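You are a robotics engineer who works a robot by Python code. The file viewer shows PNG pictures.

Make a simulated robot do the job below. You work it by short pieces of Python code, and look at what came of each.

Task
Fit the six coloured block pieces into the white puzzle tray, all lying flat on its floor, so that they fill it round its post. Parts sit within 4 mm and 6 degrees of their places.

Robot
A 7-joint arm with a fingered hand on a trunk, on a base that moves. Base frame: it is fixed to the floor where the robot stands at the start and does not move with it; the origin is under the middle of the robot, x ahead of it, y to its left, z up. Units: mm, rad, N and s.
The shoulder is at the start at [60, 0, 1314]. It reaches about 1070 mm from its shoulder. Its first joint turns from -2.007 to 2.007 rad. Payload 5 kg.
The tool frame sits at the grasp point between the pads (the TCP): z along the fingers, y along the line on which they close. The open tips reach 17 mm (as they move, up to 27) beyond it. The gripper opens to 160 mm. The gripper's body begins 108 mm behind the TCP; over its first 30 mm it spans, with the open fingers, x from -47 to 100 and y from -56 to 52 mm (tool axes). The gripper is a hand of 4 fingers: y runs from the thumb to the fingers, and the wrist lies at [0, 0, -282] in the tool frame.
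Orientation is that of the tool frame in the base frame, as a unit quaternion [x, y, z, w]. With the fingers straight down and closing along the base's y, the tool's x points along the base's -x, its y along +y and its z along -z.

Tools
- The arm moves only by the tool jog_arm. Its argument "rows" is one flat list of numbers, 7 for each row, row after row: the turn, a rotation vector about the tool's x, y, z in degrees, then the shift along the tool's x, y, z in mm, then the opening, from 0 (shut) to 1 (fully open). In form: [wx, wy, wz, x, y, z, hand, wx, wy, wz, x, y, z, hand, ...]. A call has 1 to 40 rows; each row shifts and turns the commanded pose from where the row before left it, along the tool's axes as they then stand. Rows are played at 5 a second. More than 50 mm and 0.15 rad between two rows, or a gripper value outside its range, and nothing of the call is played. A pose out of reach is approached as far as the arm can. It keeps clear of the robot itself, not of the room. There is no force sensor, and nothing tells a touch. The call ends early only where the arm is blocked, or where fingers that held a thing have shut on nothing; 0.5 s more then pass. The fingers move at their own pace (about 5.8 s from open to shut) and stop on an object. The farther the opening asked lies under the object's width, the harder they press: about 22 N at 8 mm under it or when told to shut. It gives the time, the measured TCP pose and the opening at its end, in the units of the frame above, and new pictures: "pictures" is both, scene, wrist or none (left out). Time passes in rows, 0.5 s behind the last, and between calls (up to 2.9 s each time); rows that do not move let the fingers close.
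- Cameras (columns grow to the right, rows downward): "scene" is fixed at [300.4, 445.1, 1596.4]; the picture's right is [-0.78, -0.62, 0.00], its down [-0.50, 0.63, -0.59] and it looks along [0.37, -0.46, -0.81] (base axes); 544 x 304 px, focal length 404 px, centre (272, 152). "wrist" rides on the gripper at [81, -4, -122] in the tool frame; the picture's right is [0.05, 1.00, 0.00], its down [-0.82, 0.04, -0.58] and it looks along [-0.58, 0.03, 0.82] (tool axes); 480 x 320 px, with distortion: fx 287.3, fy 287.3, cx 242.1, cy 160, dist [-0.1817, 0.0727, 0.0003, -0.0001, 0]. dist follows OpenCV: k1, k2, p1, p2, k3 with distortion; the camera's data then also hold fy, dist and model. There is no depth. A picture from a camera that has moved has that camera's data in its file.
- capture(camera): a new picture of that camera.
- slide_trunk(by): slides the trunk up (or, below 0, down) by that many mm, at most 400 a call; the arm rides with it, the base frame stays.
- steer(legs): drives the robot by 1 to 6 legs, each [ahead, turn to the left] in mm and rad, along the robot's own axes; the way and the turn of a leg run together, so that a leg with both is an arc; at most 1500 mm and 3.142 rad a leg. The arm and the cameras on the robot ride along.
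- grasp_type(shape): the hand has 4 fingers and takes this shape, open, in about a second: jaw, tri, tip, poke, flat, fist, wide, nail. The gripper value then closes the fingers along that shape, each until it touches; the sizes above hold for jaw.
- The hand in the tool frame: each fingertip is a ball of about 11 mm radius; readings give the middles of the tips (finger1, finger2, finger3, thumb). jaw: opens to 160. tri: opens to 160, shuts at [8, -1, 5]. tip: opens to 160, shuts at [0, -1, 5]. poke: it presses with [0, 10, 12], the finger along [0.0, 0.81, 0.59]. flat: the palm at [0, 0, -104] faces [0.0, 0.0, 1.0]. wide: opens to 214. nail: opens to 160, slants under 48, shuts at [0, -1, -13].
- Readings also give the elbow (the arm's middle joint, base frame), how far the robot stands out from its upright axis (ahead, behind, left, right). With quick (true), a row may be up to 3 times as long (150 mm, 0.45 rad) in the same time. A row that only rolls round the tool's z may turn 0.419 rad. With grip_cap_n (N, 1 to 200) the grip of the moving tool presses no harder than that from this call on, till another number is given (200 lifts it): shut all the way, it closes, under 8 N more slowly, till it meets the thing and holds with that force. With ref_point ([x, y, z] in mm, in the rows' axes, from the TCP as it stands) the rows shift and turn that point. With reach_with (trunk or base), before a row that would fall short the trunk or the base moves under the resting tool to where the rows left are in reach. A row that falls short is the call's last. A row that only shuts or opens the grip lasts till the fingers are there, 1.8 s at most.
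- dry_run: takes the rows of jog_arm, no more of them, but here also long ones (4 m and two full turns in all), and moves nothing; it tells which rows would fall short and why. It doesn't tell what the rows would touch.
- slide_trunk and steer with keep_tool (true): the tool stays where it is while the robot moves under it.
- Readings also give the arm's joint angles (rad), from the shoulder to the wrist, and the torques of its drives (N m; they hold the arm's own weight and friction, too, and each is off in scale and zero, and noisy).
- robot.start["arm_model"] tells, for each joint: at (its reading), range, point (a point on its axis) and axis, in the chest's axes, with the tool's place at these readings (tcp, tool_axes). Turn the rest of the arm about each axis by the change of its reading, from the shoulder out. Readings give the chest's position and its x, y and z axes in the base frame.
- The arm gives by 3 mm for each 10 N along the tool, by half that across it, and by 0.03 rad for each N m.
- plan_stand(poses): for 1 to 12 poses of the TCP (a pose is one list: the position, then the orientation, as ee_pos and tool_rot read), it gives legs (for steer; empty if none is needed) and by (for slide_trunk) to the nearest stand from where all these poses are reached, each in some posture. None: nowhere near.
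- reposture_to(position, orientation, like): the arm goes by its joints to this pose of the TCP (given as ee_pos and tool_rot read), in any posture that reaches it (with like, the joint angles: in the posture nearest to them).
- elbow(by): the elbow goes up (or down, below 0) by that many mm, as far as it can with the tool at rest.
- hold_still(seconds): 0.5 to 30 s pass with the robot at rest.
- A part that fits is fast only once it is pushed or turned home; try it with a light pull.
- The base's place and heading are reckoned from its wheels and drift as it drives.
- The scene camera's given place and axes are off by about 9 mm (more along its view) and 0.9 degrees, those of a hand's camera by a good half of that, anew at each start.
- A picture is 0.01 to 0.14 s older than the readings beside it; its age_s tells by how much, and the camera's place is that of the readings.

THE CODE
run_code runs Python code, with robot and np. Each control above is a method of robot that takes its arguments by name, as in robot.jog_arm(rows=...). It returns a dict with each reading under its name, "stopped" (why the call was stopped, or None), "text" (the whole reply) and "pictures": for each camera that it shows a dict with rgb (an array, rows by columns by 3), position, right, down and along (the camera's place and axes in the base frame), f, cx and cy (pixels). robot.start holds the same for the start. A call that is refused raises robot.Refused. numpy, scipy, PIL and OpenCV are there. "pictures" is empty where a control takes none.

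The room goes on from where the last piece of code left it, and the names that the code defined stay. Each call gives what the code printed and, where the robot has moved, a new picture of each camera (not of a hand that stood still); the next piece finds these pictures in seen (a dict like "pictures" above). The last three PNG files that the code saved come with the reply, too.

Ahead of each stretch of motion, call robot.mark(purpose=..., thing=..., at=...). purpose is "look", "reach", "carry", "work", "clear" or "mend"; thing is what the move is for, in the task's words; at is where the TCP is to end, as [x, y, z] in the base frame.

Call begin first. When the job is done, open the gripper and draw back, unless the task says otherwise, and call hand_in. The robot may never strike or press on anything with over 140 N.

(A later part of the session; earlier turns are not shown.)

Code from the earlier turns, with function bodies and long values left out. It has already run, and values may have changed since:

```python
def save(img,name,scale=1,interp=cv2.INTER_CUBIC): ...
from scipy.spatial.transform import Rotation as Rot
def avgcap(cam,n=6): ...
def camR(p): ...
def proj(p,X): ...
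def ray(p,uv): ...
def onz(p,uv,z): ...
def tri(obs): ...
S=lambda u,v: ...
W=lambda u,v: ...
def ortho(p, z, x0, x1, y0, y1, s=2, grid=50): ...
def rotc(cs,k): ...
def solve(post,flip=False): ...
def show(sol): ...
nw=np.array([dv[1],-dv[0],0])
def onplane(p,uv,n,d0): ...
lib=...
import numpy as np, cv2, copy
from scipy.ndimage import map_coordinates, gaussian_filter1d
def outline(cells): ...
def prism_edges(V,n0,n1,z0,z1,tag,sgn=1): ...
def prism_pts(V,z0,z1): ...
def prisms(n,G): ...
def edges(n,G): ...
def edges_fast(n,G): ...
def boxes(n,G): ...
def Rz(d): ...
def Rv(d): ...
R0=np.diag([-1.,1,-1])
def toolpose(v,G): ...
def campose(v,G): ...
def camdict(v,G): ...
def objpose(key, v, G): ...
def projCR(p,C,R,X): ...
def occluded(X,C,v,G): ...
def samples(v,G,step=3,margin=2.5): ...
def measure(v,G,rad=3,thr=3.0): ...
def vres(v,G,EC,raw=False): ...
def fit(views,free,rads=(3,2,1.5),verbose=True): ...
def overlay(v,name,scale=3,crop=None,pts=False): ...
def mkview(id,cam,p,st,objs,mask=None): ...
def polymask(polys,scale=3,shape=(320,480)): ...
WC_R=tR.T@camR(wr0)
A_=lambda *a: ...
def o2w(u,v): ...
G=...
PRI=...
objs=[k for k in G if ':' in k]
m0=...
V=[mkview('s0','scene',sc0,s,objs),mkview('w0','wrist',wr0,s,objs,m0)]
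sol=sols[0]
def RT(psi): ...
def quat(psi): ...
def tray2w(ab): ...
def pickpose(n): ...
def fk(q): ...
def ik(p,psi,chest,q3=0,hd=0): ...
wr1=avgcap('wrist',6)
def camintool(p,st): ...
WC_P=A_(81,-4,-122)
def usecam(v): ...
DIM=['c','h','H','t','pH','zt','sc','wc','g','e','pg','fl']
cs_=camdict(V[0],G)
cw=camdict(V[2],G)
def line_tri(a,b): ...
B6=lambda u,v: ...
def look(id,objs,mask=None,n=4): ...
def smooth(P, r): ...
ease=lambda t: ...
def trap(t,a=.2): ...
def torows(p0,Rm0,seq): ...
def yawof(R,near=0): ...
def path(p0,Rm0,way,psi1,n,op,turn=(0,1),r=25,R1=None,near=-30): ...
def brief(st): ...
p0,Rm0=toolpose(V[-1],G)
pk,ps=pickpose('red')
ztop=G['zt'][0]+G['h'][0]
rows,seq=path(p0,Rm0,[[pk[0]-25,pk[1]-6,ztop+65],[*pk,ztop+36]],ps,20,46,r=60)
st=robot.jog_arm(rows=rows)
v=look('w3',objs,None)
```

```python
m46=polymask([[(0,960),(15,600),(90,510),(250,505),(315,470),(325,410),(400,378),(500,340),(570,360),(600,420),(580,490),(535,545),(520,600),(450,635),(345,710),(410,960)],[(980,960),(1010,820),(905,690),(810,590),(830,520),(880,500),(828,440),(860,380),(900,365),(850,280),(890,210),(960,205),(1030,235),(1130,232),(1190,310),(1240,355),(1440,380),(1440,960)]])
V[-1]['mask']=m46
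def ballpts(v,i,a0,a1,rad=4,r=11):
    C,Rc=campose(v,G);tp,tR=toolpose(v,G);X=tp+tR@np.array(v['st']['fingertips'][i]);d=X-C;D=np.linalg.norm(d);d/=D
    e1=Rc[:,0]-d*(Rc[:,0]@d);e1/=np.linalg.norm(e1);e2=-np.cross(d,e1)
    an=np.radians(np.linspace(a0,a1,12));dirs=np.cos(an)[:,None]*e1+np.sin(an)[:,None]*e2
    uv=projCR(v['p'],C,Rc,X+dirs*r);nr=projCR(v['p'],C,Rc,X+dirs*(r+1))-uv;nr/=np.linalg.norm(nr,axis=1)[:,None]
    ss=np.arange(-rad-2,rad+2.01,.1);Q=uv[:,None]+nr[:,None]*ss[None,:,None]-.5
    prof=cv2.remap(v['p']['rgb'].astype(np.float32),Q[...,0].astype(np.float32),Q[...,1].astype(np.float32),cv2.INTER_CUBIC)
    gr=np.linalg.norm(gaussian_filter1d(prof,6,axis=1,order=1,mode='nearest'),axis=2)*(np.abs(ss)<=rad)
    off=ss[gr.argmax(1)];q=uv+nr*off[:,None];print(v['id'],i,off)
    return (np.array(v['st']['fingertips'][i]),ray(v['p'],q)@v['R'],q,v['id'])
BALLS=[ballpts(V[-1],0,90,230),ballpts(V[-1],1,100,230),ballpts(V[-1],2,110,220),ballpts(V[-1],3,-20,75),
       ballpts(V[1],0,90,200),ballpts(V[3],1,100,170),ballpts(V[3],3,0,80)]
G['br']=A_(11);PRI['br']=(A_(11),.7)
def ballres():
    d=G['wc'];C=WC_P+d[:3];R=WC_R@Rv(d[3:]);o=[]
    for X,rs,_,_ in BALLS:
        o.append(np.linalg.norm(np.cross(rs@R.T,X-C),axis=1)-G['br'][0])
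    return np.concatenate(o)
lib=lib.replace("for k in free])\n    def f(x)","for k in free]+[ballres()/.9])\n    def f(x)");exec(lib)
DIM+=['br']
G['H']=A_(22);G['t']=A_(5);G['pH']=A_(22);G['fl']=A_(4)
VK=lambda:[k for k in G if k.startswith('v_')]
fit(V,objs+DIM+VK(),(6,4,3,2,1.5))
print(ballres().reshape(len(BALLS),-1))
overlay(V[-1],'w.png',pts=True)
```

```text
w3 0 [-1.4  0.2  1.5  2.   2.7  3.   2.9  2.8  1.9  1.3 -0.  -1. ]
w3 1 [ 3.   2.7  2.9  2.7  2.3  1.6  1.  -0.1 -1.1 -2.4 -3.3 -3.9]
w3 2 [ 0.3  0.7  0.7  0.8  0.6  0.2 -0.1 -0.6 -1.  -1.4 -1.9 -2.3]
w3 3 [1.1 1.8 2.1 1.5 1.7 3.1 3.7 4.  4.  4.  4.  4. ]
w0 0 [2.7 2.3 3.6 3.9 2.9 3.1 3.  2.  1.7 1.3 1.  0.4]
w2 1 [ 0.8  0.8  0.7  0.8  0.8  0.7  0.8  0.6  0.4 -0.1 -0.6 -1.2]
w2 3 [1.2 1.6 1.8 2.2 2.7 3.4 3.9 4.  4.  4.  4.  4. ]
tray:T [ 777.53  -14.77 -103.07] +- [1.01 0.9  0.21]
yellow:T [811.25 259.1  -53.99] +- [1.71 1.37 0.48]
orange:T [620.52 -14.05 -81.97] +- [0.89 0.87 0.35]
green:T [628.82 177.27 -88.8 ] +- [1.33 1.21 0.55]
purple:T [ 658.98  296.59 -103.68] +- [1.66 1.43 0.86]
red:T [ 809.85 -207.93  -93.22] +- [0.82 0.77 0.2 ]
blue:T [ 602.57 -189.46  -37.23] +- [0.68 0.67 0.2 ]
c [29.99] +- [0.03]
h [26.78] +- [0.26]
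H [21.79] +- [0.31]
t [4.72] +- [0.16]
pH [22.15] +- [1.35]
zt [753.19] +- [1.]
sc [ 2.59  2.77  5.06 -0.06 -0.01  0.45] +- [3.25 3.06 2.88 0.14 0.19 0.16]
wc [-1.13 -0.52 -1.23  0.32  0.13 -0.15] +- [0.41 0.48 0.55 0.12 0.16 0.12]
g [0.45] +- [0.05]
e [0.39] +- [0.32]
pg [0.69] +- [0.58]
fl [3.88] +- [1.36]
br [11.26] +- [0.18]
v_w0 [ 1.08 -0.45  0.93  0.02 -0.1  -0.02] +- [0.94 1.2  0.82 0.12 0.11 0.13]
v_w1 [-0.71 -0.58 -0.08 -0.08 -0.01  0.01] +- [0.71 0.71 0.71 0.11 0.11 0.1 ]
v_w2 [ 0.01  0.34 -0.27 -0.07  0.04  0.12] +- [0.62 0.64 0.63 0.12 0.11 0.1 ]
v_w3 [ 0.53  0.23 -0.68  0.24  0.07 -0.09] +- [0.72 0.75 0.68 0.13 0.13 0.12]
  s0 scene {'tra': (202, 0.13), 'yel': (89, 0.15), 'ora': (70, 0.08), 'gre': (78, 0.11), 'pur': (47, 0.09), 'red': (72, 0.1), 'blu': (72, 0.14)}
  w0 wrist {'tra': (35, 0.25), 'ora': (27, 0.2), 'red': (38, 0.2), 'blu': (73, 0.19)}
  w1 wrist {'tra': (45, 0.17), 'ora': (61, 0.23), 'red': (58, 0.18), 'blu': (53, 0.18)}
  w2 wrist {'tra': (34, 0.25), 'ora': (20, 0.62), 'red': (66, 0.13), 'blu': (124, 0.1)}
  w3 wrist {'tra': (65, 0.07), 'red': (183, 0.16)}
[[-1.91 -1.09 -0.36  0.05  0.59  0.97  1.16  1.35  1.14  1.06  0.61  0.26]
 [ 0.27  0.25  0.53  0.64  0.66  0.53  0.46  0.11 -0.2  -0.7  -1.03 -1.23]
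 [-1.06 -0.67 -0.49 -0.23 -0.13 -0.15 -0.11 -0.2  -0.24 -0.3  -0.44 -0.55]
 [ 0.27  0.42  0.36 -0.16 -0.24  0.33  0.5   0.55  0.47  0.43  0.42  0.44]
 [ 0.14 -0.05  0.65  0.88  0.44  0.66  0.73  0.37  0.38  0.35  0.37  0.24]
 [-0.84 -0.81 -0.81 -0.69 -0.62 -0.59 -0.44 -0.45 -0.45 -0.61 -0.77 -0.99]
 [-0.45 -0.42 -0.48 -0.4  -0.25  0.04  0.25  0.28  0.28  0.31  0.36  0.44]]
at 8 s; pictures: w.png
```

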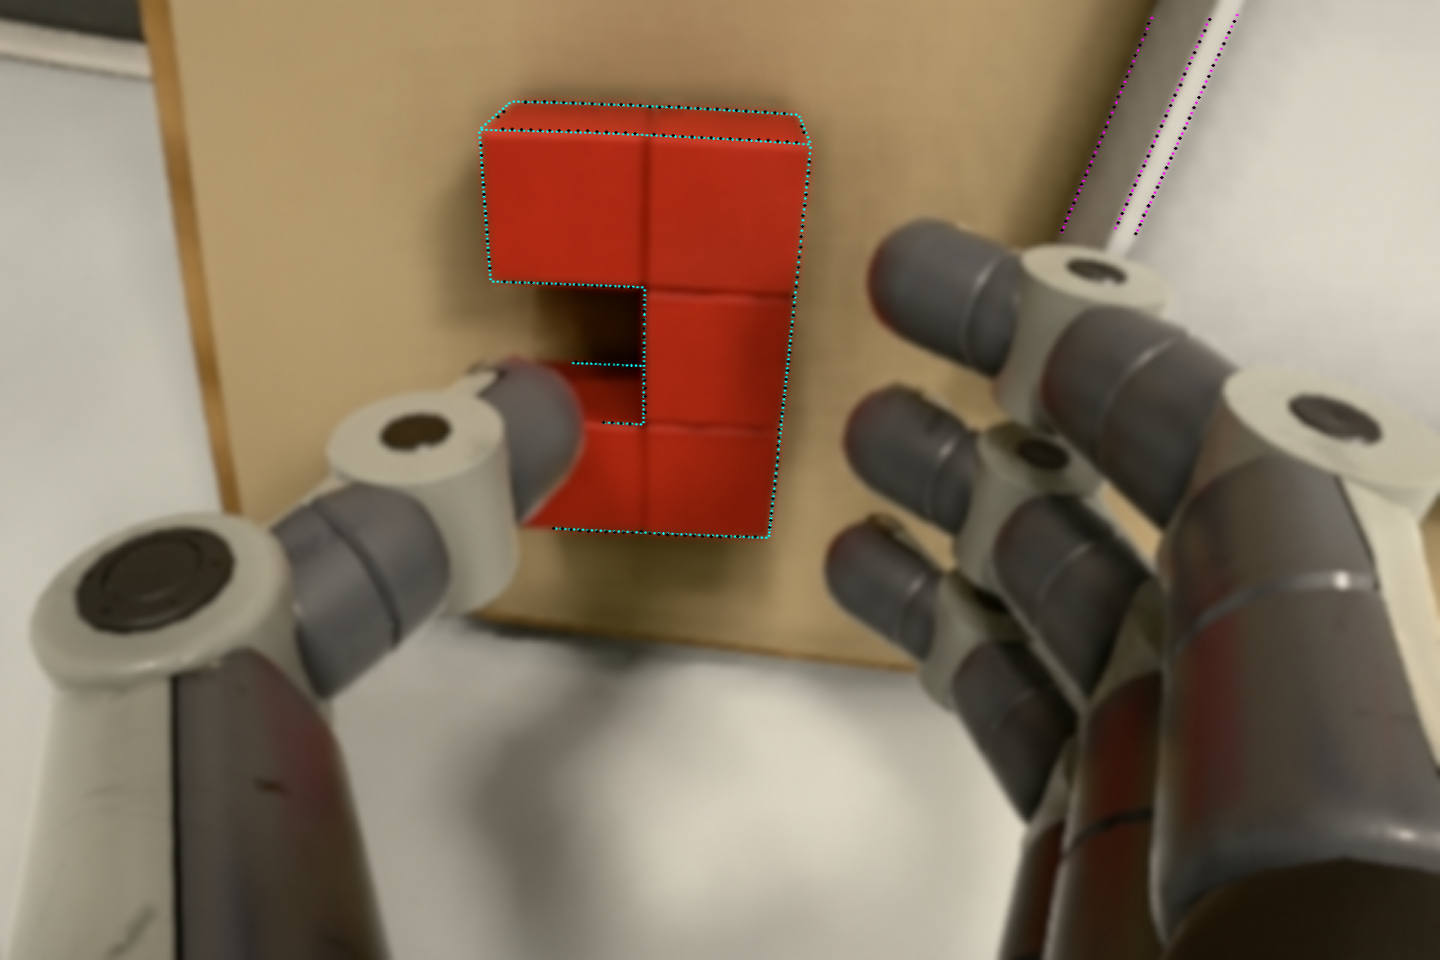

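```python
def picktarget(n,dz=-1):
    pk,ps=pickpose(n);return np.r_[pk,G['zt'][0]+G['h'][0]+dz]+RT(ps)@[0,1.2,0],ps
p0,Rm0=toolpose(V[-1],G);tg,ps=picktarget('red')
rows,seq=path(p0,Rm0,[tg],ps,6,44)
print(p0,tg,ps)
st=robot.jog_arm(rows=rows+[0,0,0,0,0,0,21/160],grip_cap_n=10);brief(st)
v=look('w4',objs,m46)
overlay(v,'w.png')
```

```text
rows 6 max turn 0.1 max step 8.5
[ 810.29 -205.91  812.83] [ 809.92 -206.73  778.97] -3.218989370283225
{'stopped': None, 'time_s': 11.1, 'ee_pos': [807.6, -208.8, 778.1], 'opening': 26.9, 'fingertips': [[30.0, 23.0, 6.2], [0.4, 23.1, 6.3], [-30.0, 23.4, 6.4], [-0.2, -24.3, 4.4]], 'joint angles': [0.424, 1.037, 0.131, 1.457, -0.389, 0.761, -1.916], 'joint torques': [-1.1, -32.76, 1.92, -9.48, -0.15, 0.05, -0.3], 'chest position': [160.6, 0.8, 1185.1]}
wrist noise 6.022512029943103
tcp by cam [ 809.14 -208.98  779.04] [-0.24 -0.3  -3.52] ee [807.6, -208.8, 778.1] fk [ 649.05 -205.81 -405.34] [-0.3  -0.23 -3.29]
at 11 s; pictures: scene, wrist, w.png
```

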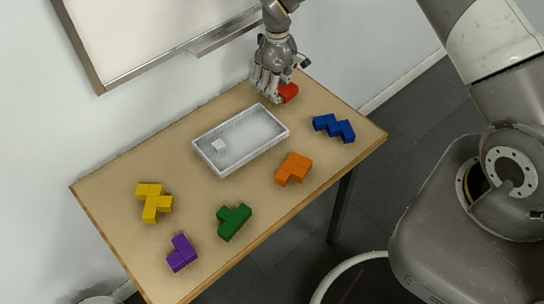

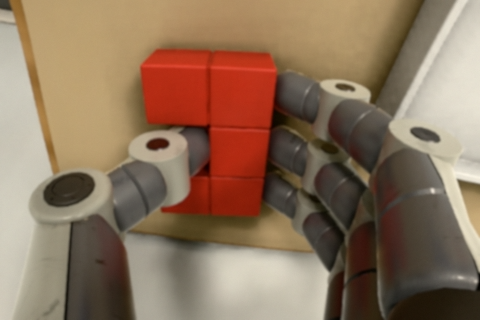

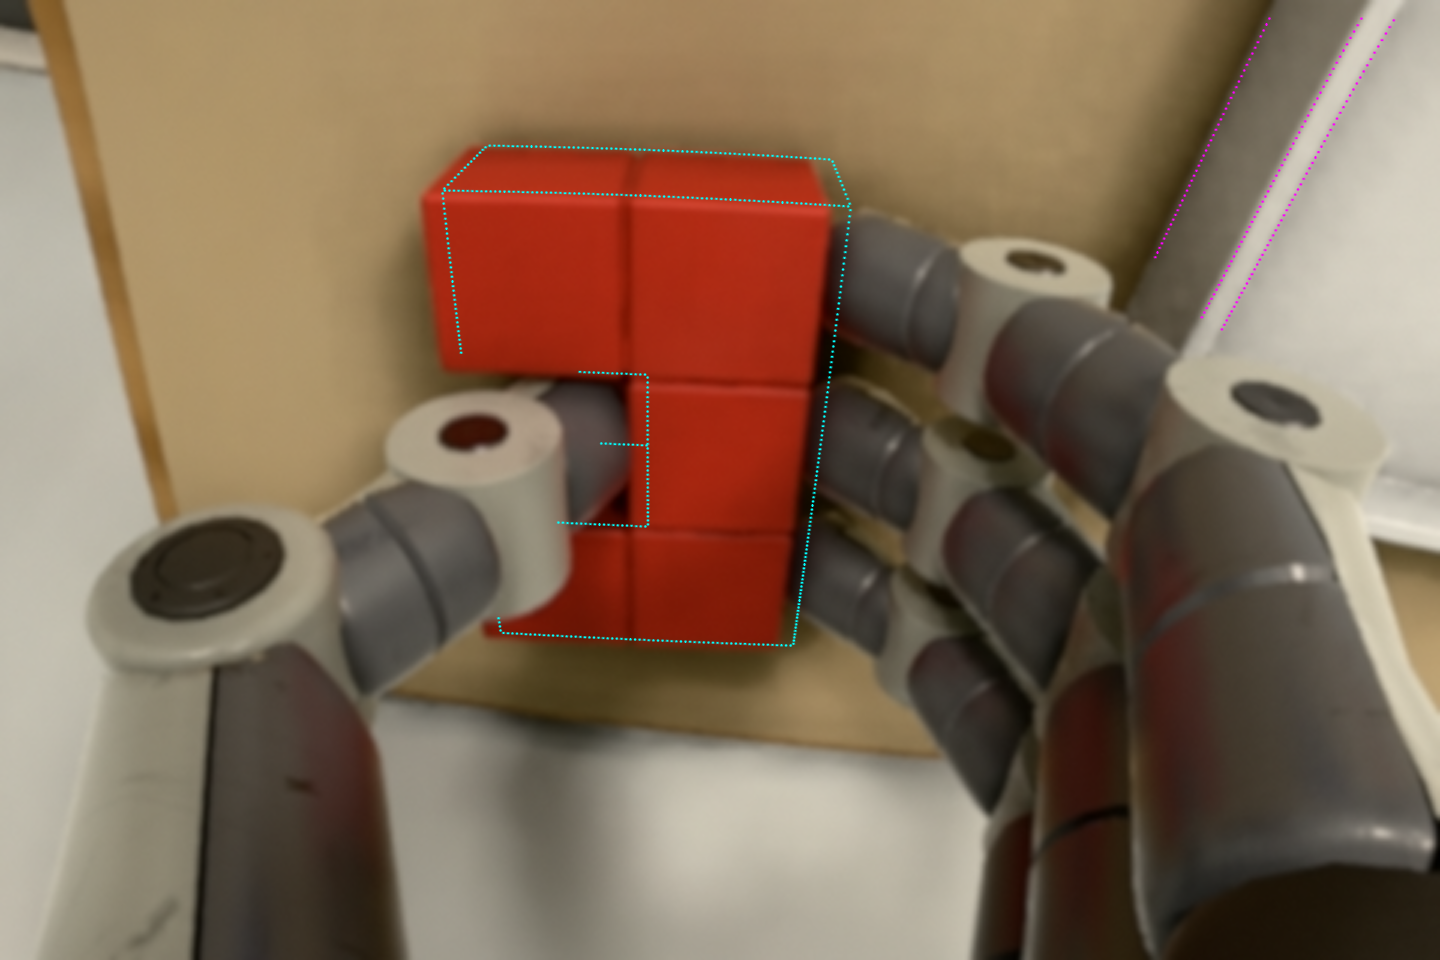

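```python
m27=polymask([[(25,960),(72,600),(140,505),(290,492),(375,475),(375,420),(450,378),(560,380),(615,385),(615,490),(585,530),(585,600),(510,635),(385,710),(420,960)],[(985,960),(985,820),(865,680),(815,630),(850,200),(920,205),(970,228),(1080,228),(1130,305),(1190,340),(1300,345),(1400,420),(1385,500),(1440,760),(1440,960)]])
def to_held(n,v,tag='a'):
    p,R=objpose(n+':T',v,G);tp,tR=toolpose(v,G);M=(tR@R0).T
    k=n+':H:'+tag;G[k]=np.r_[M@(p-tp),0,0,np.degrees(np.arctan2((M@R)[1,0],(M@R)[0,0]))];return k
def swap(L,a,b): return [b if x==a else x for x in L]
k=to_held('red',V[-1]);objs=swap(objs,'red:T',k);V[-1]['objs']=list(objs);V[-1]['mask']=m27
for q in VK():
    if q!='v_w0':PRI[q]=(np.zeros(6),A_(.6,.6,.6,.1,.1,.1))
G[k][1]-=3.3
fit(V[-1:],[k],(6,3,2))
OK_=lambda:[q for q in G if ':' in q]
fit(V,OK_()+DIM+VK(),(2,1.5),verbose=DIM+[k,'tray:T','v_w4'])
CMD=[A_(809.7,-208.2,780.3),Rv([-.43,-.07,0])@RT(-3.33)]
def play(rows,**kw):
    global st
    st=robot.jog_arm(rows=rows,**kw)
    for r in np.array(rows).reshape(-1,7):
        CMD[0]=CMD[0]+CMD[1]@r[3:6];CMD[1]=CMD[1]@Rv(r[:3])
    brief(st);print('CMD',CMD[0],np.degrees(Rot.from_matrix(CMD[1]@R0).as_euler('zyx'))[::-1])
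def placepose(n,k,v,off=(0,0),z=0,dyaw=0):
    # tool pose that puts the held piece at its place (+off in tray axes), its bottom z over the table
    oa,ob,kk,_=sol[n][1];p,R=objpose(v['tray'],v,G);c=G['c'][0]
    P=p+R@A_((oa-3)*c+off[0],(ob-1.5)*c+off[1],z);Q=R@Rz(90*kk+dyaw)
    q=G[k];tR=Q@(R0@Rv([q[3],q[4],0])@Rz(q[5])).T
    return P-tR@R0@q[:3],tR
def relerr(n,k,v):
    oa,ob,kk,_=sol[n][1];p,R=objpose(v['tray'],v,G);c=G['c'][0];P,Q=objpose(k,v,G)
    d=R.T@(P-p)-A_((oa-3)*c,(ob-1.5)*c,0);w=np.degrees(Rot.from_matrix(R.T@Q@Rz(-90*kk)).as_rotvec())
    print(n,'in tray: da,db,z',d,'rot',w);return d,w
tp,tR=placepose('red',k,V[-1],z=G['H'][0]+6);print(tp,np.degrees(Rot.from_matrix(tR@R0).as_euler('zyx'))[::-1])
overlay(V[-1],'w.png',pts=True)
```

```text
red:H:a [  0.55  -2.14 -24.66  -0.49   0.25 -89.93] +- [0.08 0.15 0.16 0.36 0.13 0.1 ]
  w4 wrist {'tra': (95, 0.6), 'red': (215, 0.11)}
tray:T [ 777.23  -15.54 -103.14] +- [0.79 0.6  0.17]
red:H:a [  0.41  -2.12 -24.48  -0.56   0.31 -89.96] +- [0.34 0.22 0.63 0.38 0.17 0.15]
c [29.98] +- [0.03]
h [26.87] +- [0.21]
H [22.15] +- [0.19]
t [4.6] +- [0.1]
pH [22.02] +- [1.36]
zt [753.76] +- [0.78]
sc [ 2.83  1.33  3.91 -0.04 -0.02  0.47] +- [3.13 2.91 2.8  0.14 0.19 0.14]
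wc [-1.13 -0.3  -1.3   0.33  0.06 -0.16] +- [0.38 0.38 0.54 0.1  0.12 0.11]
g [0.51] +- [0.04]
e [0.36] +- [0.28]
pg [0.67] +- [0.58]
fl [3.88] +- [1.34]
br [11.24] +- [0.18]
v_w4 [ 0.22  0.19 -0.04  0.02 -0.02 -0.01] +- [0.58 0.47 0.51 0.1  0.1  0.09]
  w3 wrist {'tra': (64, 0.06), 'red': (183, 0.22)}
  w4 wrist {'tra': (92, 0.09), 'red': (215, 0.12)}
[836.61  32.73 806.41] [  -0.43   -0.47 -103.18]
at 11 s; pictures: w.png
```

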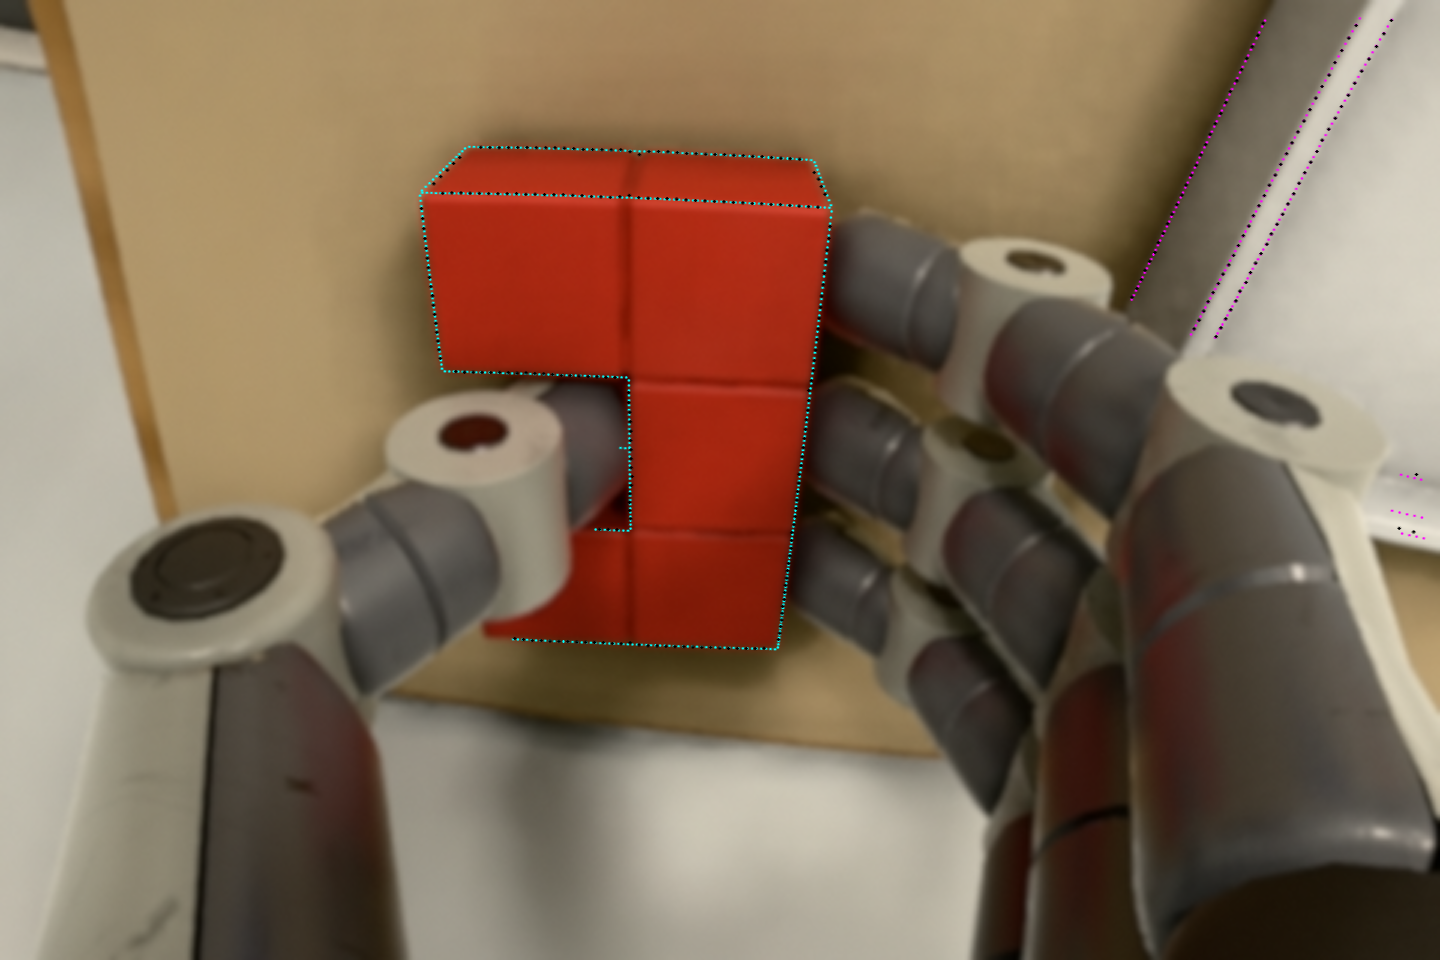

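```python
tp,tR=placepose('red',k,V[-1],z=G['H'][0]+7)
rows,seq=path(*CMD,[[803,-207,825],[782,-90,828],[tp[0]-3,tp[1]-3,826],tp],yawof(tR,-100),20,21,turn=(.22,.95),r=25,R1=tR)
print(robot.dry_run(rows=rows)['text'])
robot.mark(purpose='carry',thing='red block piece',at=[float(tp[0]),float(tp[1]),795.])
play(rows)
k=k[:-1]+'b';G[k]=G['red:H:a'].copy();objs=swap(objs,'red:H:a',k)
v=look('w5',objs,m27)
overlay(v,'w.png')
```

```text
rows 20 max turn 8.5 max step 23.2
every row is in reach
fingertips at the last pose, as now bent (base frame): [[866.0, 56.0, 800.0], [859.0, 27.0, 800.0], [852.0, -2.0, 800.0], [813.0, 38.0, 802.0]]
{'stopped': None, 'time_s': 15.5, 'ee_pos': [837.2, 33.6, 804.4], 'opening': 25.7, 'fingertips': [[30.0, 23.0, 6.2], [0.4, 23.1, 6.3], [-30.0, 23.4, 6.4], [-0.2, -24.3, 4.4]], 'joint angles': [-0.258, 0.986, -0.281, 1.513, 0.157, 0.792, -0.169], 'joint torques': [-1.3, -32.67, -3.75, -9.81, -0.06, -0.05, -0.28], 'chest position': [160.6, -0.0, 1184.1]}
CMD [836.61  32.73 807.41] [  -0.43   -0.47 -103.18]
wrist noise 1.1834527725332444
tcp by cam [836.8   32.63 805.38] [  -0.53   -0.73 -102.95] ee [837.2, 33.6, 804.4] fk [ 676.45   36.71 -377.96] [  -0.37   -0.76 -102.68]
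at 16 s; pictures: scene, wrist, w.png
```

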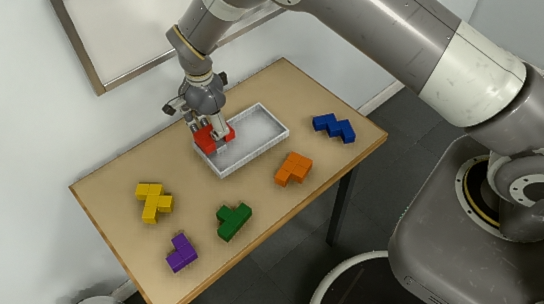

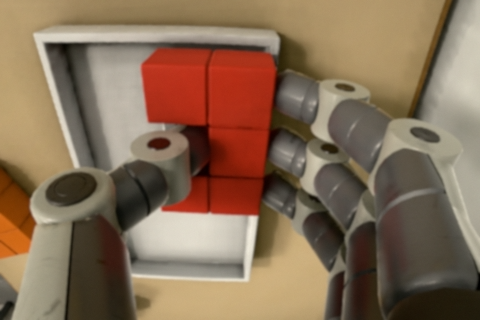

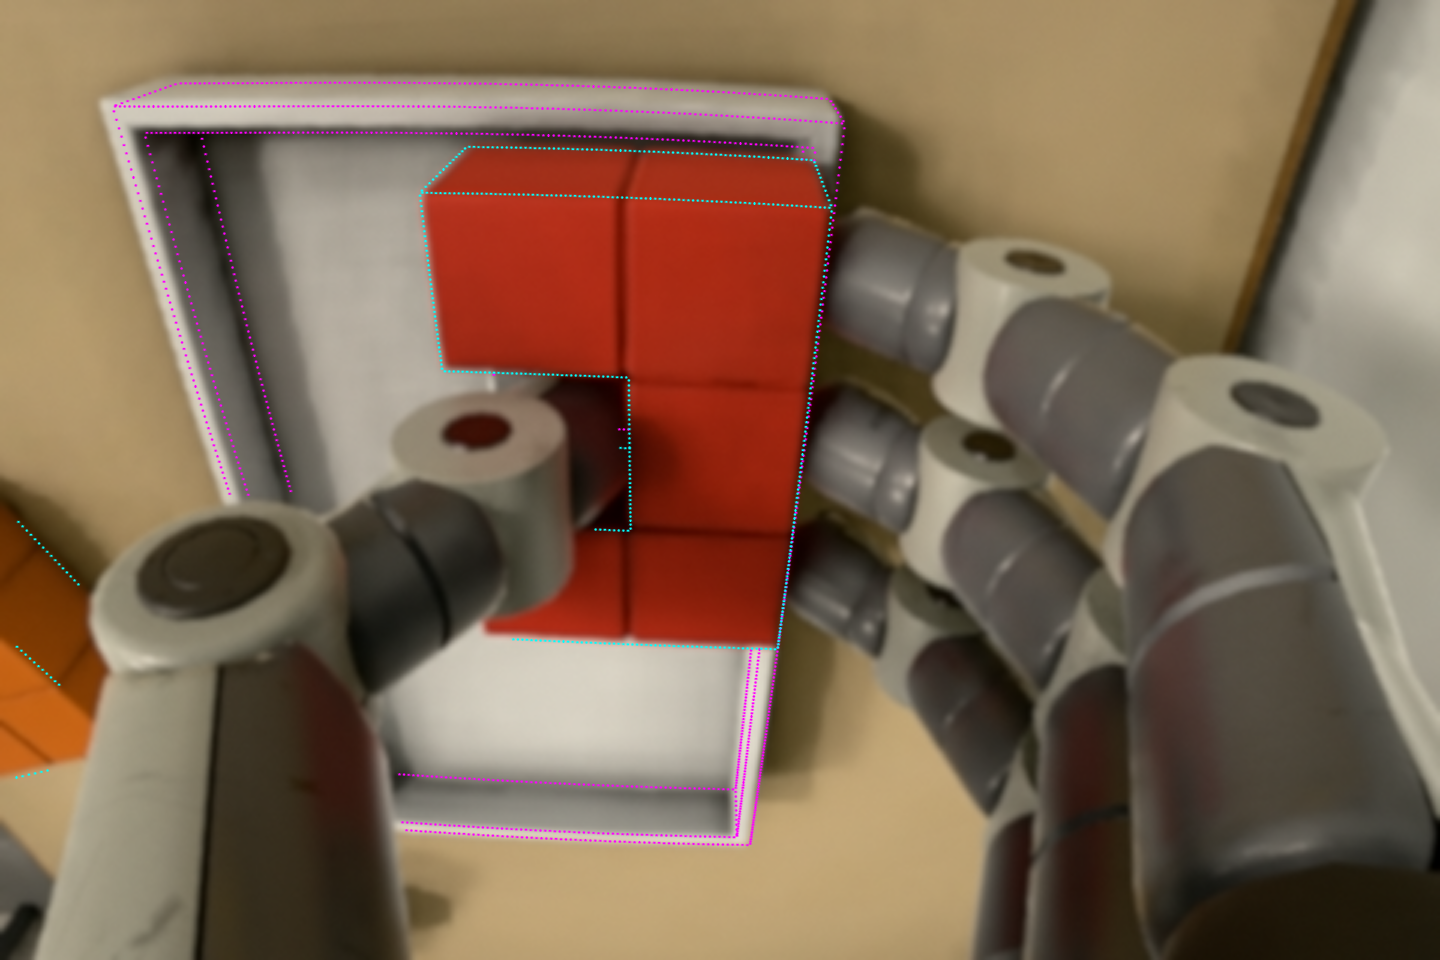

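```python
PRI['e']=(A_(1),2.)
fit(V[-1:],[k,'v_w5'],(6,4),verbose=False)
fit(V,OK_()+DIM+VK(),(4,3,2,1.5))
relerr('red',k,V[-1])
def resrep(v,keys=None):
    rr=vres(v,G,{},True)
    for key,m in v['m'].items():
        if keys and key.split(':')[0] not in keys: continue
        print(key,[(int(e),str(m['kind'][m['ei']==e][0]),int((m['ei']==e).sum()),round(float(np.mean(rr[key][m['ei']==e])),2)) for e in np.unique(m['ei'])])
resrep(V[-1])
overlay(V[-1],'w.png',5,(20,10,300,295),pts=True)
```

```text
tray:T [ 777.73  -15.16 -103.09] +- [0.57 0.47 0.13]
yellow:T [811.74 258.53 -53.99] +- [1.16 0.86 0.47]
orange:T [620.75 -14.49 -81.95] +- [0.58 0.58 0.33]
green:T [629.11 176.68 -88.83] +- [0.92 0.82 0.54]
purple:T [ 659.35  295.94 -103.66] +- [1.17 0.97 0.86]
red:T [ 810.27 -208.2   -93.19] +- [0.53 0.39 0.16]
blue:T [ 602.7  -189.74  -37.28] +- [0.45 0.43 0.17]
red:H:a [  0.62  -2.1  -25.36  -0.61   0.13 -89.93] +- [0.31 0.22 0.57 0.39 0.16 0.14]
red:H:b [  0.5   -1.92 -26.02   0.41   0.58 -90.01] +- [0.32 0.23 0.58 0.41 0.2  0.16]
c [29.99] +- [0.03]
h [27.63] +- [0.19]
H [22.06] +- [0.17]
t [4.84] +- [0.07]
pH [22.89] +- [1.29]
zt [752.59] +- [0.69]
sc [ 1.87  0.61  5.71 -0.11 -0.1   0.49] +- [3.02 2.68 2.54 0.14 0.18 0.12]
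wc [-1.01 -0.21 -1.24  0.27  0.04 -0.19] +- [0.35 0.35 0.52 0.09 0.1  0.1 ]
g [0.52] +- [0.04]
e [0.] +- [0.19]
pg [0.42] +- [0.45]
fl [4.47] +- [0.66]
br [11.23] +- [0.17]
v_w0 [ 1.02 -0.31  0.9   0.01 -0.09 -0.02] +- [0.81 1.01 0.78 0.12 0.11 0.12]
v_w1 [-0.59 -0.51 -0.06 -0.07  0.02  0.  ] +- [0.46 0.46 0.48 0.08 0.08 0.07]
v_w2 [-0.01  0.24 -0.27 -0.07  0.03  0.11] +- [0.4  0.41 0.41 0.08 0.08 0.07]
v_w3 [ 0.83  0.01 -0.49  0.13  0.06 -0.1 ] +- [0.44 0.38 0.39 0.09 0.09 0.09]
v_w4 [-0.41  0.42 -0.24  0.02 -0.01  0.03] +- [0.57 0.45 0.5  0.1  0.1  0.09]
v_w5 [ 0.36 -0.4   1.95 -0.17 -0.04 -0.05] +- [0.69 0.67 0.57 0.11 0.12 0.1 ]
  s0 scene {'tra': (232, 0.14), 'yel': (88, 0.14), 'ora': (70, 0.09), 'gre': (79, 0.14), 'pur': (47, 0.09), 'red': (71, 0.14), 'blu': (72, 0.17)}
  w0 wrist {'tra': (36, 0.29), 'ora': (28, 0.14), 'red': (38, 0.3), 'blu': (72, 0.28)}
  w1 wrist {'tra': (46, 0.18), 'ora': (60, 0.22), 'red': (58, 0.26), 'blu': (53, 0.16)}
  w2 wrist {'tra': (32, 0.32), 'ora': (18, 0.38), 'red': (66, 0.21), 'blu': (124, 0.12)}
  w3 wrist {'tra': (64, 0.11), 'red': (181, 0.21)}
  w4 wrist {'tra': (96, 0.17), 'red': (215, 0.15)}
  w5 wrist {'tra': (309, 0.18), 'ora': (12, 0.25), 'red': (209, 0.38)}
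red in tray: da,db,z [ 1.08  0.66 28.69] rot [1.31 0.06 0.1 ]
tray:T [(0, 'outtop', 29, 0.02), (2, 'outver', 1, -1.44), (6, 'outtop', 33, 0.16), (9, 'outtop', 56, -0.43), (10, 'outbot', 62, -0.09), (11, 'outver', 1, -0.63), (12, 'intop', 1, 0.14), (13, 'inbot', 27, -1.05), (16, 'inbot', 34, 0.44), (21, 'intop', 64, 0.1), (24, 'posttop', 1, -0.23)]
orange:T [(9, 'ptop', 3, -0.77), (13, 'pbot', 9, -0.19)]
red:H:b [(0, 'ptop', 40, 0.37), (1, 'pbot', 35, -0.35), (2, 'pver', 1, -0.47), (3, 'ptop', 17, 0.38), (5, 'pver', 6, 1.27), (6, 'ptop', 19, -0.39), (9, 'ptop', 15, 0.42), (12, 'ptop', 3, 1.13), (18, 'ptop', 27, -0.11), (21, 'ptop', 46, 0.16)]
at 16 s; pictures: w.png
```

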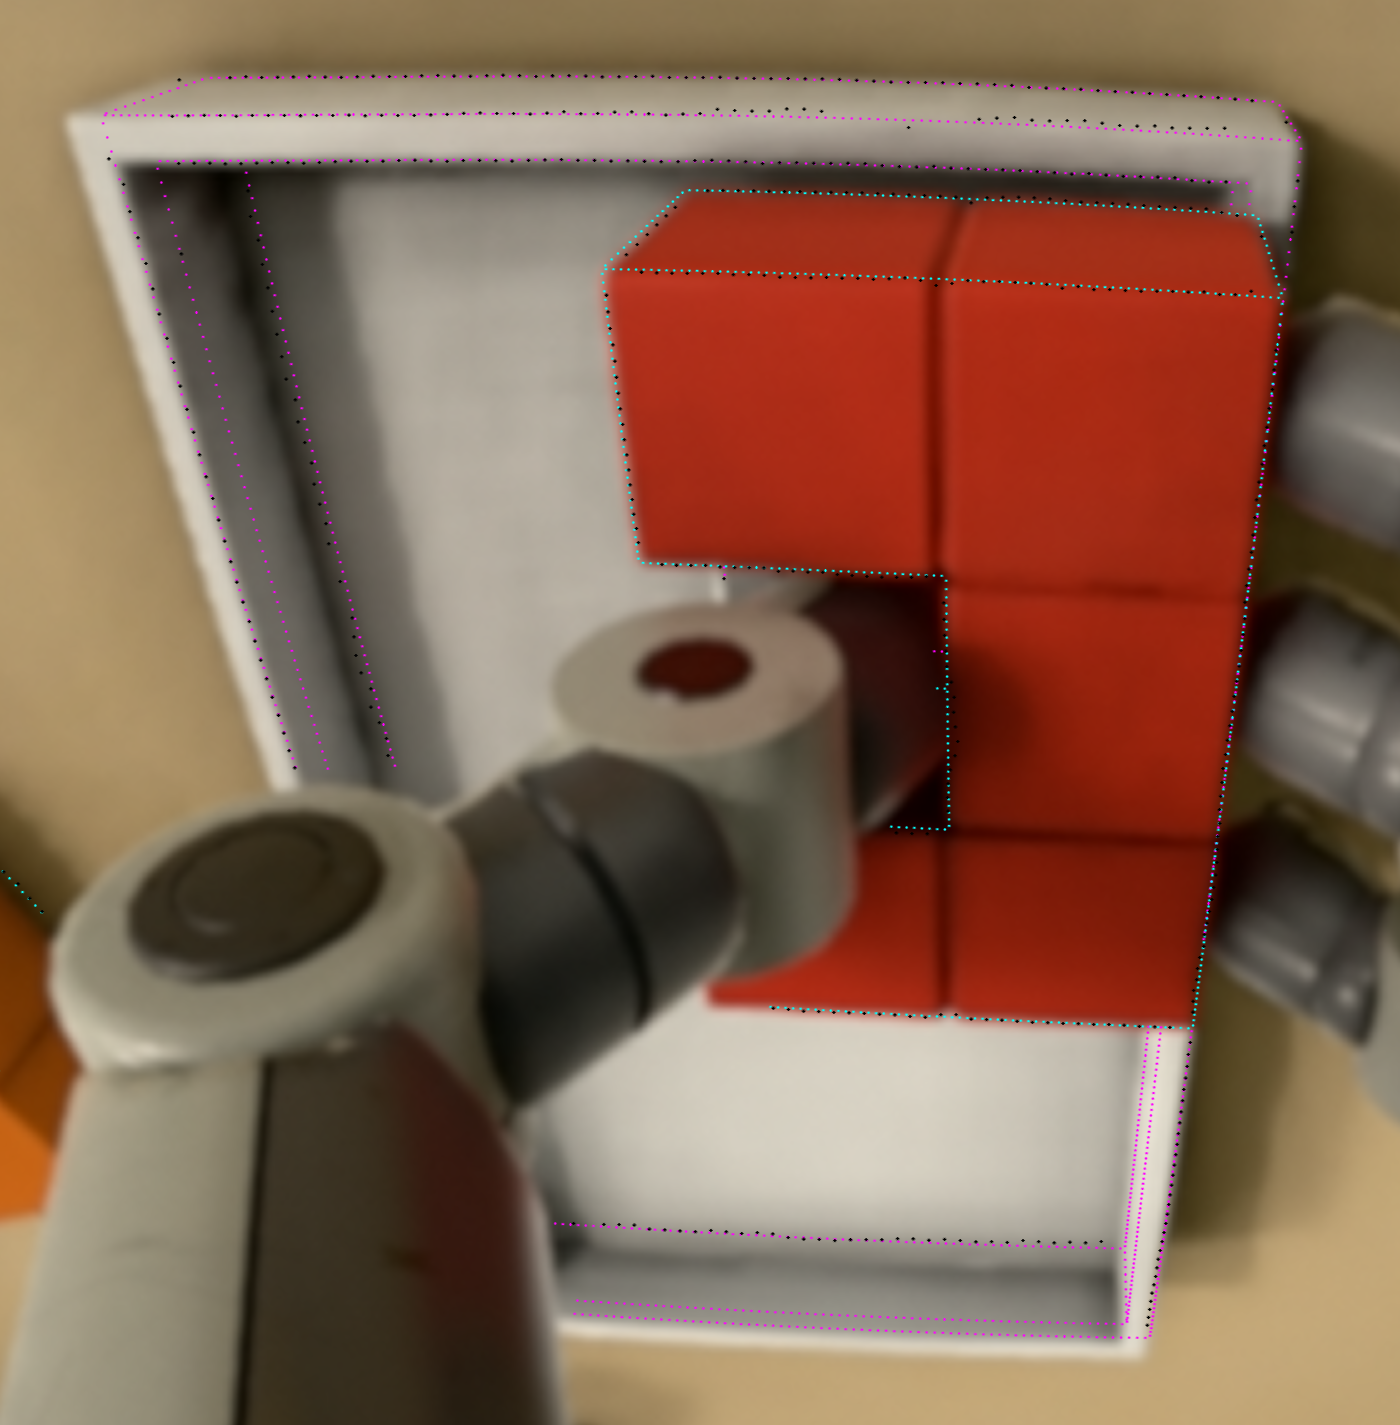

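```python
im=V[-1]['p']['rgb'];im4=V[-2]['p']['rgb']
for nm,pr_ in [('rim in',im[34:54,100:110].mean(1)),('red/white',im[204:224,220:224].mean(1)),('red/table',im4[204:224,220:224].mean(1)),('white/red',im[90:92,133:153].mean(0)),('table/red',im4[90:92,133:153].mean(0)),('crease',im4[56:76,170:174].mean(1)),('crease5',im[56:76,170:174].mean(1))]:
    print(nm);print(pr_.T.round(0))
    print('grad',np.diff(pr_[:,1]).round(0));print('lin ',(np.diff((pr_[:,1]/255)**2.2)*255).round(0))
```

```text
rim in
[[198. 199. 198. 198. 197. 195. 186. 160. 117.  84.  80.  91. 106. 119. 127. 132. 136. 140. 143. 146.]
 [189. 190. 190. 190. 189. 188. 179. 153. 112.  79.  75.  86. 101. 114. 121. 126. 130. 134. 137. 140.]
 [174. 176. 176. 176. 176. 174. 167. 142. 101.  70.  67.  77.  92. 104. 111. 116. 119. 123. 126. 128.]]
grad [  2.  -1.  -0.  -0.  -2.  -9. -26. -42. -32.  -4.  10.  16.  13.   7.   5.   4.   4.   3.   3.]
lin  [  3.  -1.  -0.  -1.  -2. -13. -34. -42. -22.  -2.   6.  10.  10.   7.   4.   4.   4.   3.   3.]
red/white
[[150. 154. 156. 159. 161. 163. 164. 161. 159. 169. 187. 201. 205. 204. 204. 204. 204. 205. 205. 206.]
 [ 35.  37.  37.  38.  39.  40.  40.  41.  51.  84. 131. 171. 190. 196. 197. 198. 198. 199. 199. 200.]
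 [ 14.  15.  16.  17.  17.  18.  18.  21.  34.  70. 118. 158. 177. 182. 184. 184. 185. 185. 186. 186.]]
grad [ 1.  1.  1.  1.  1.  0.  1. 10. 33. 47. 40. 19.  6.  1.  1.  0.  0.  1.  0.]
lin  [ 0.  0.  0.  0.  0.  0.  0.  3. 15. 37. 47. 28.  9.  2.  1.  1.  1.  1.  0.]
red/table
[[128. 127. 127. 128. 128. 129. 129. 129. 127. 121. 110.  94.  77.  67.  65.  66.  68.  70.  72.  75.]
 [ 26.  26.  26.  26.  27.  27.  27.  27.  27.  30.  34.  40.  44.  47.  50.  52.  54.  56.  58.  60.]
 [  7.   7.   7.   7.   7.   7.   7.   8.   7.   9.  11.  14.  15.  16.  18.  20.  22.  24.  25.  27.]]
grad [-0.  0.  0.  0.  0. -0.  1.  0.  2.  5.  6.  4.  3.  3.  2.  2.  2.  2.  2.]
lin  [-0.  0.  0.  0.  0. -0.  0.  0.  0.  1.  1.  1.  1.  1.  1.  1.  1.  1.  1.]
white/red
[[180. 179. 177. 175. 174. 172. 172. 173. 177. 181. 178. 171. 166. 168. 171. 171. 172. 172. 173. 172.]
 [173. 172. 171. 169. 167. 166. 165. 165. 161. 146. 117.  81.  55.  47.  46.  46.  46.  46.  46.  45.]
 [160. 160. 158. 157. 155. 154. 153. 152. 149. 134. 104.  66.  38.  28.  26.  26.  26.  26.  26.  25.]]
grad [ -1.  -2.  -2.  -1.  -1.  -1.  -1.  -4. -14. -30. -36. -26.  -8.  -1.  -0.   0.   0.   0.  -1.]
lin  [ -1.  -2.  -3.  -2.  -1.  -1.  -1.  -5. -17. -30. -25. -12.  -3.  -0.  -0.   0.   0.   0.  -0.]
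table/red
[[122. 118. 116. 112. 109. 106. 105. 105. 110. 122. 138. 152. 163. 167. 167. 168. 168. 168. 168. 168.]
 [101.  98.  96.  92.  89.  86.  85.  80.  73.  63.  52.  44.  42.  40.  39.  39.  39.  39.  40.  40.]
 [ 65.  62.  60.  57.  54.  52.  50.  47.  41.  34.  26.  20.  19.  18.  17.  17.  17.  17.  17.  17.]]
grad [ -3.  -2.  -4.  -2.  -3.  -2.  -4.  -7. -10. -11.  -8.  -2.  -1.  -1.   0.   0.   0.   0.   0.]
lin  [-2. -1. -2. -2. -2. -1. -3. -4. -5. -4. -2. -1. -0. -0.  0.  0.  0.  0.  0.]
crease
[[173. 175. 175. 176. 177. 178. 179. 183. 191. 200. 200. 190. 178. 173. 172. 172. 171. 171. 171. 171.]
 [ 50.  49.  49.  50.  50.  49.  49.  50.  55.  61.  61.  54.  44.  41.  41.  41.  41.  41.  41.  41.]
 [ 25.  25.  25.  25.  24.  24.  25.  26.  32.  39.  41.  33.  24.  20.  20.  19.  19.  19.  19.  19.]]
grad [-0. -0.  0.  0. -0. -0.  1.  5.  6.  0. -8. -9. -3.  0. -0.  0.  0.  0. -0.]
lin  [-0. -0.  0.  0. -0. -0.  0.  2.  2.  0. -3. -3. -1.  0. -0.  0.  0.  0. -0.]
crease5
[[161. 161. 162. 162. 162. 162. 163. 166. 172. 179. 183. 183. 183. 183. 182. 182. 180. 179. 179. 179.]
 [ 48.  48.  48.  47.  47.  47.  46.  46.  46.  49.  52.  51.  51.  50.  49.  49.  49.  48.  48.  48.]
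 [ 26.  26.  26.  25.  25.  24.  23.  22.  24.  28.  30.  31.  30.  29.  28.  28.  27.  27.  27.  27.]]
grad [-0.  0. -0. -0. -0. -1. -0.  1.  3.  2. -0. -1. -1. -0. -0. -1. -0. -0. -0.]
lin  [-0.  0. -0. -0. -0. -0. -0.  0.  1.  1. -0. -0. -0. -0. -0. -0. -0. -0. -0.]
at 16 s; pictures: none, as the robot has not moved
```

```python
lib=lib.replace("""        if ok.any(): out[key]=dict(""","""        N1=np.array([I[i][2] for i in ei])@R.T;N2=np.array([I[i][3] if I[i][1]=='ver' else [0,0,1. if I[i][1]=='top' else -1.] for i in ei])@R.T
        mm=np.cross(X-C,B[ei]-A[ei]);mm/=np.linalg.norm(mm,axis=1)[:,None];mm*=np.sign((mm*(N1+N2)).sum(1))[:,None]
        nr=np.c_[-tg[:,1],tg[:,0]];pm=((projCR(p,C,Rc,X+mm*.1)-uv)*nr).sum(1)*10
        bev=pm*(1-(mm*(N1+N2)).sum(1))*sil
        pol=np.sign(((projCR(p,C,Rc,X-N1*.1)-uv)*nr).sum(1))
        if ok.any(): out[key]=dict(bev=bev[ok],pol=pol[ok],out=np.sign(pm)[ok],""")
lib=lib.replace("""        pk=np.zeros_like(gr,bool)""","""        rim=np.isin(d['kind'],['outtop','intop','posttop'])
        sg=gaussian_filter1d(prof,2.4,axis=1,order=1,mode='nearest').sum(2)*d['pol'][:,None]
        gr=np.where(rim[:,None]&(sg<0),0,gr)
        if v['cam']=='wrist': hi=np.where(rim,hi*1.6,hi);lo=np.where(rim,lo*1.6,lo)
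        pk=np.zeros_like(gr,bool)""")
lib=lib.replace("""w=w*np.where(np.isin(d['kind'],['inbot','postbot','inver']),.3,1)""","""ok&=~np.isin(d['kind'],['inbot','postbot','inver','postver'])
        w=w*np.where(np.isin(d['kind'],['ptop','pver','outtop','outver'])&~d['sil'],.5,1)*np.where(d['kind']=='outbot',.4,1)*np.where((d['kind']=='intop')&~d['sil'],1.6,1)*np.where((hi<7)|(lo>-7),.6,1)""")
lib=lib.replace("M[key]=dict(ei=","M[key]=dict(bev=d['bev'][ok],ei=")
lib=lib.replace("""-m['q'])*m['n']).sum(1)""","""-m['q'])*m['n']).sum(1)+m['bev']*G['rbt' if n=='tray' else 'rb'][0]""")
exec(lib)
G['rb']=A_(1.2);G['rbt']=A_(.5);PRI['rb']=(A_(1.2),.5);PRI['rbt']=(A_(.5),.5);DIM+=['rb','rbt']
G['e']=A_(1.2);G['t']=A_(5);G['h']=A_(27);G['v_w5']=A_(1.5,0,0,0,0,0);PRI['fl']=(A_(4),1.);G['zt']=A_(753.7)
fit(V[-1:],[k,'v_w5'],(6,4),verbose=False)
fit(V,OK_()+DIM+VK(),(4,3,2,1.5))
relerr('red',k,V[-1]);resrep(V[-1])
overlay(V[-1],'w.png',5,(20,10,300,295),pts=True)
```

```text
tray:T [ 777.44  -15.22 -102.81] +- [0.55 0.48 0.14]
yellow:T [810.12 258.88 -53.98] +- [1.43 0.98 0.56]
orange:T [620.41 -14.51 -81.91] +- [0.59 0.61 0.38]
green:T [628.   177.1  -88.73] +- [1.03 0.94 0.66]
purple:T [ 658.    296.17 -103.52] +- [1.34 1.07 0.94]
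red:T [ 809.7  -208.08  -93.08] +- [0.53 0.39 0.16]
blue:T [ 602.57 -189.59  -37.26] +- [0.45 0.43 0.17]
red:H:a [  0.36  -2.08 -25.18  -0.65   0.33 -89.85] +- [0.31 0.22 0.58 0.38 0.18 0.14]
red:H:b [  0.72  -1.93 -26.26   0.38   0.56 -89.93] +- [0.33 0.23 0.58 0.39 0.2  0.16]
c [29.98] +- [0.03]
h [28.37] +- [0.28]
H [23.37] +- [0.31]
t [4.87] +- [0.16]
pH [22.58] +- [2.03]
zt [753.03] +- [0.7]
sc [ 0.95  2.89  3.96  0.04 -0.05  0.35] +- [3.39 3.19 3.02 0.17 0.21 0.15]
wc [-0.98 -0.27 -1.42  0.28  0.08 -0.27] +- [0.35 0.36 0.52 0.08 0.11 0.1 ]
g [0.44] +- [0.05]
e [0.86] +- [0.2]
pg [0.61] +- [0.72]
fl [4.] +- [1.]
br [11.19] +- [0.17]
rb [1.11] +- [0.23]
rbt [0.79] +- [0.35]
v_w0 [ 1.1  -0.27  0.91  0.09 -0.1  -0.11] +- [0.84 1.04 0.79 0.13 0.11 0.12]
v_w1 [-0.57 -0.51  0.21 -0.05  0.03 -0.03] +- [0.46 0.47 0.49 0.08 0.08 0.07]
v_w2 [ 0.01  0.3  -0.06 -0.    0.03  0.03] +- [0.4  0.41 0.41 0.09 0.08 0.07]
v_w3 [ 0.42  0.14 -0.48  0.05 -0.   -0.03] +- [0.43 0.38 0.4  0.09 0.09 0.09]
v_w4 [-0.38  0.23  0.06 -0.02 -0.    0.05] +- [0.49 0.44 0.51 0.1  0.1  0.09]
v_w5 [ 1.28 -0.43 -0.19 -0.03 -0.01  0.13] +- [0.66 0.68 0.59 0.1  0.12 0.11]
  s0 scene {'tra': (186, 0.15), 'yel': (89, 0.12), 'ora': (71, 0.15), 'gre': (79, 0.13), 'pur': (48, 0.09), 'red': (70, 0.12), 'blu': (72, 0.13)}
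  w0 wrist {'tra': (22, 0.7), 'ora': (29, 0.13), 'red': (42, 0.26), 'blu': (75, 0.27)}
  w1 wrist {'tra': (101, 0.41), 'ora': (60, 0.17), 'red': (58, 0.16), 'blu': (58, 0.25)}
  w2 wrist {'tra': (66, 0.61), 'ora': (17, 0.39), 'red': (67, 0.16), 'blu': (124, 0.11)}
  w3 wrist {'tra': (65, 0.18), 'red': (183, 0.18)}
  w4 wrist {'tra': (94, 0.18), 'red': (217, 0.15)}
  w5 wrist {'tra': (353, 0.16), 'ora': (16, 0.36), 'red': (207, 0.26)}
red in tray: da,db,z [ 1.16  2.11 25.88] rot [1.22 0.18 0.07]
tray:T [(0, 'outtop', 29, 0.02), (2, 'outver', 3, 0.01), (3, 'outtop', 35, -0.39), (6, 'outtop', 36, 0.1), (9, 'outtop', 58, -0.54), (10, 'outbot', 63, 0.04), (11, 'outver', 2, 0.11), (12, 'intop', 27, -0.09), (15, 'intop', 33, 0.5), (21, 'intop', 66, 0.02), (24, 'posttop', 1, -0.6)]
orange:T [(9, 'ptop', 3, 0.24), (12, 'ptop', 5, -0.38), (13, 'pbot', 8, -0.53)]
red:H:b [(0, 'ptop', 39, -0.35), (1, 'pbot', 35, -1.06), (2, 'pver', 2, 0.55), (3, 'ptop', 17, 0.16), (5, 'pver', 6, 0.06), (6, 'ptop', 18, -0.23), (9, 'ptop', 13, 0.27), (12, 'ptop', 3, 0.44), (18, 'ptop', 27, -0.03), (21, 'ptop', 47, 0.05)]
at 16 s; pictures: w.png
```

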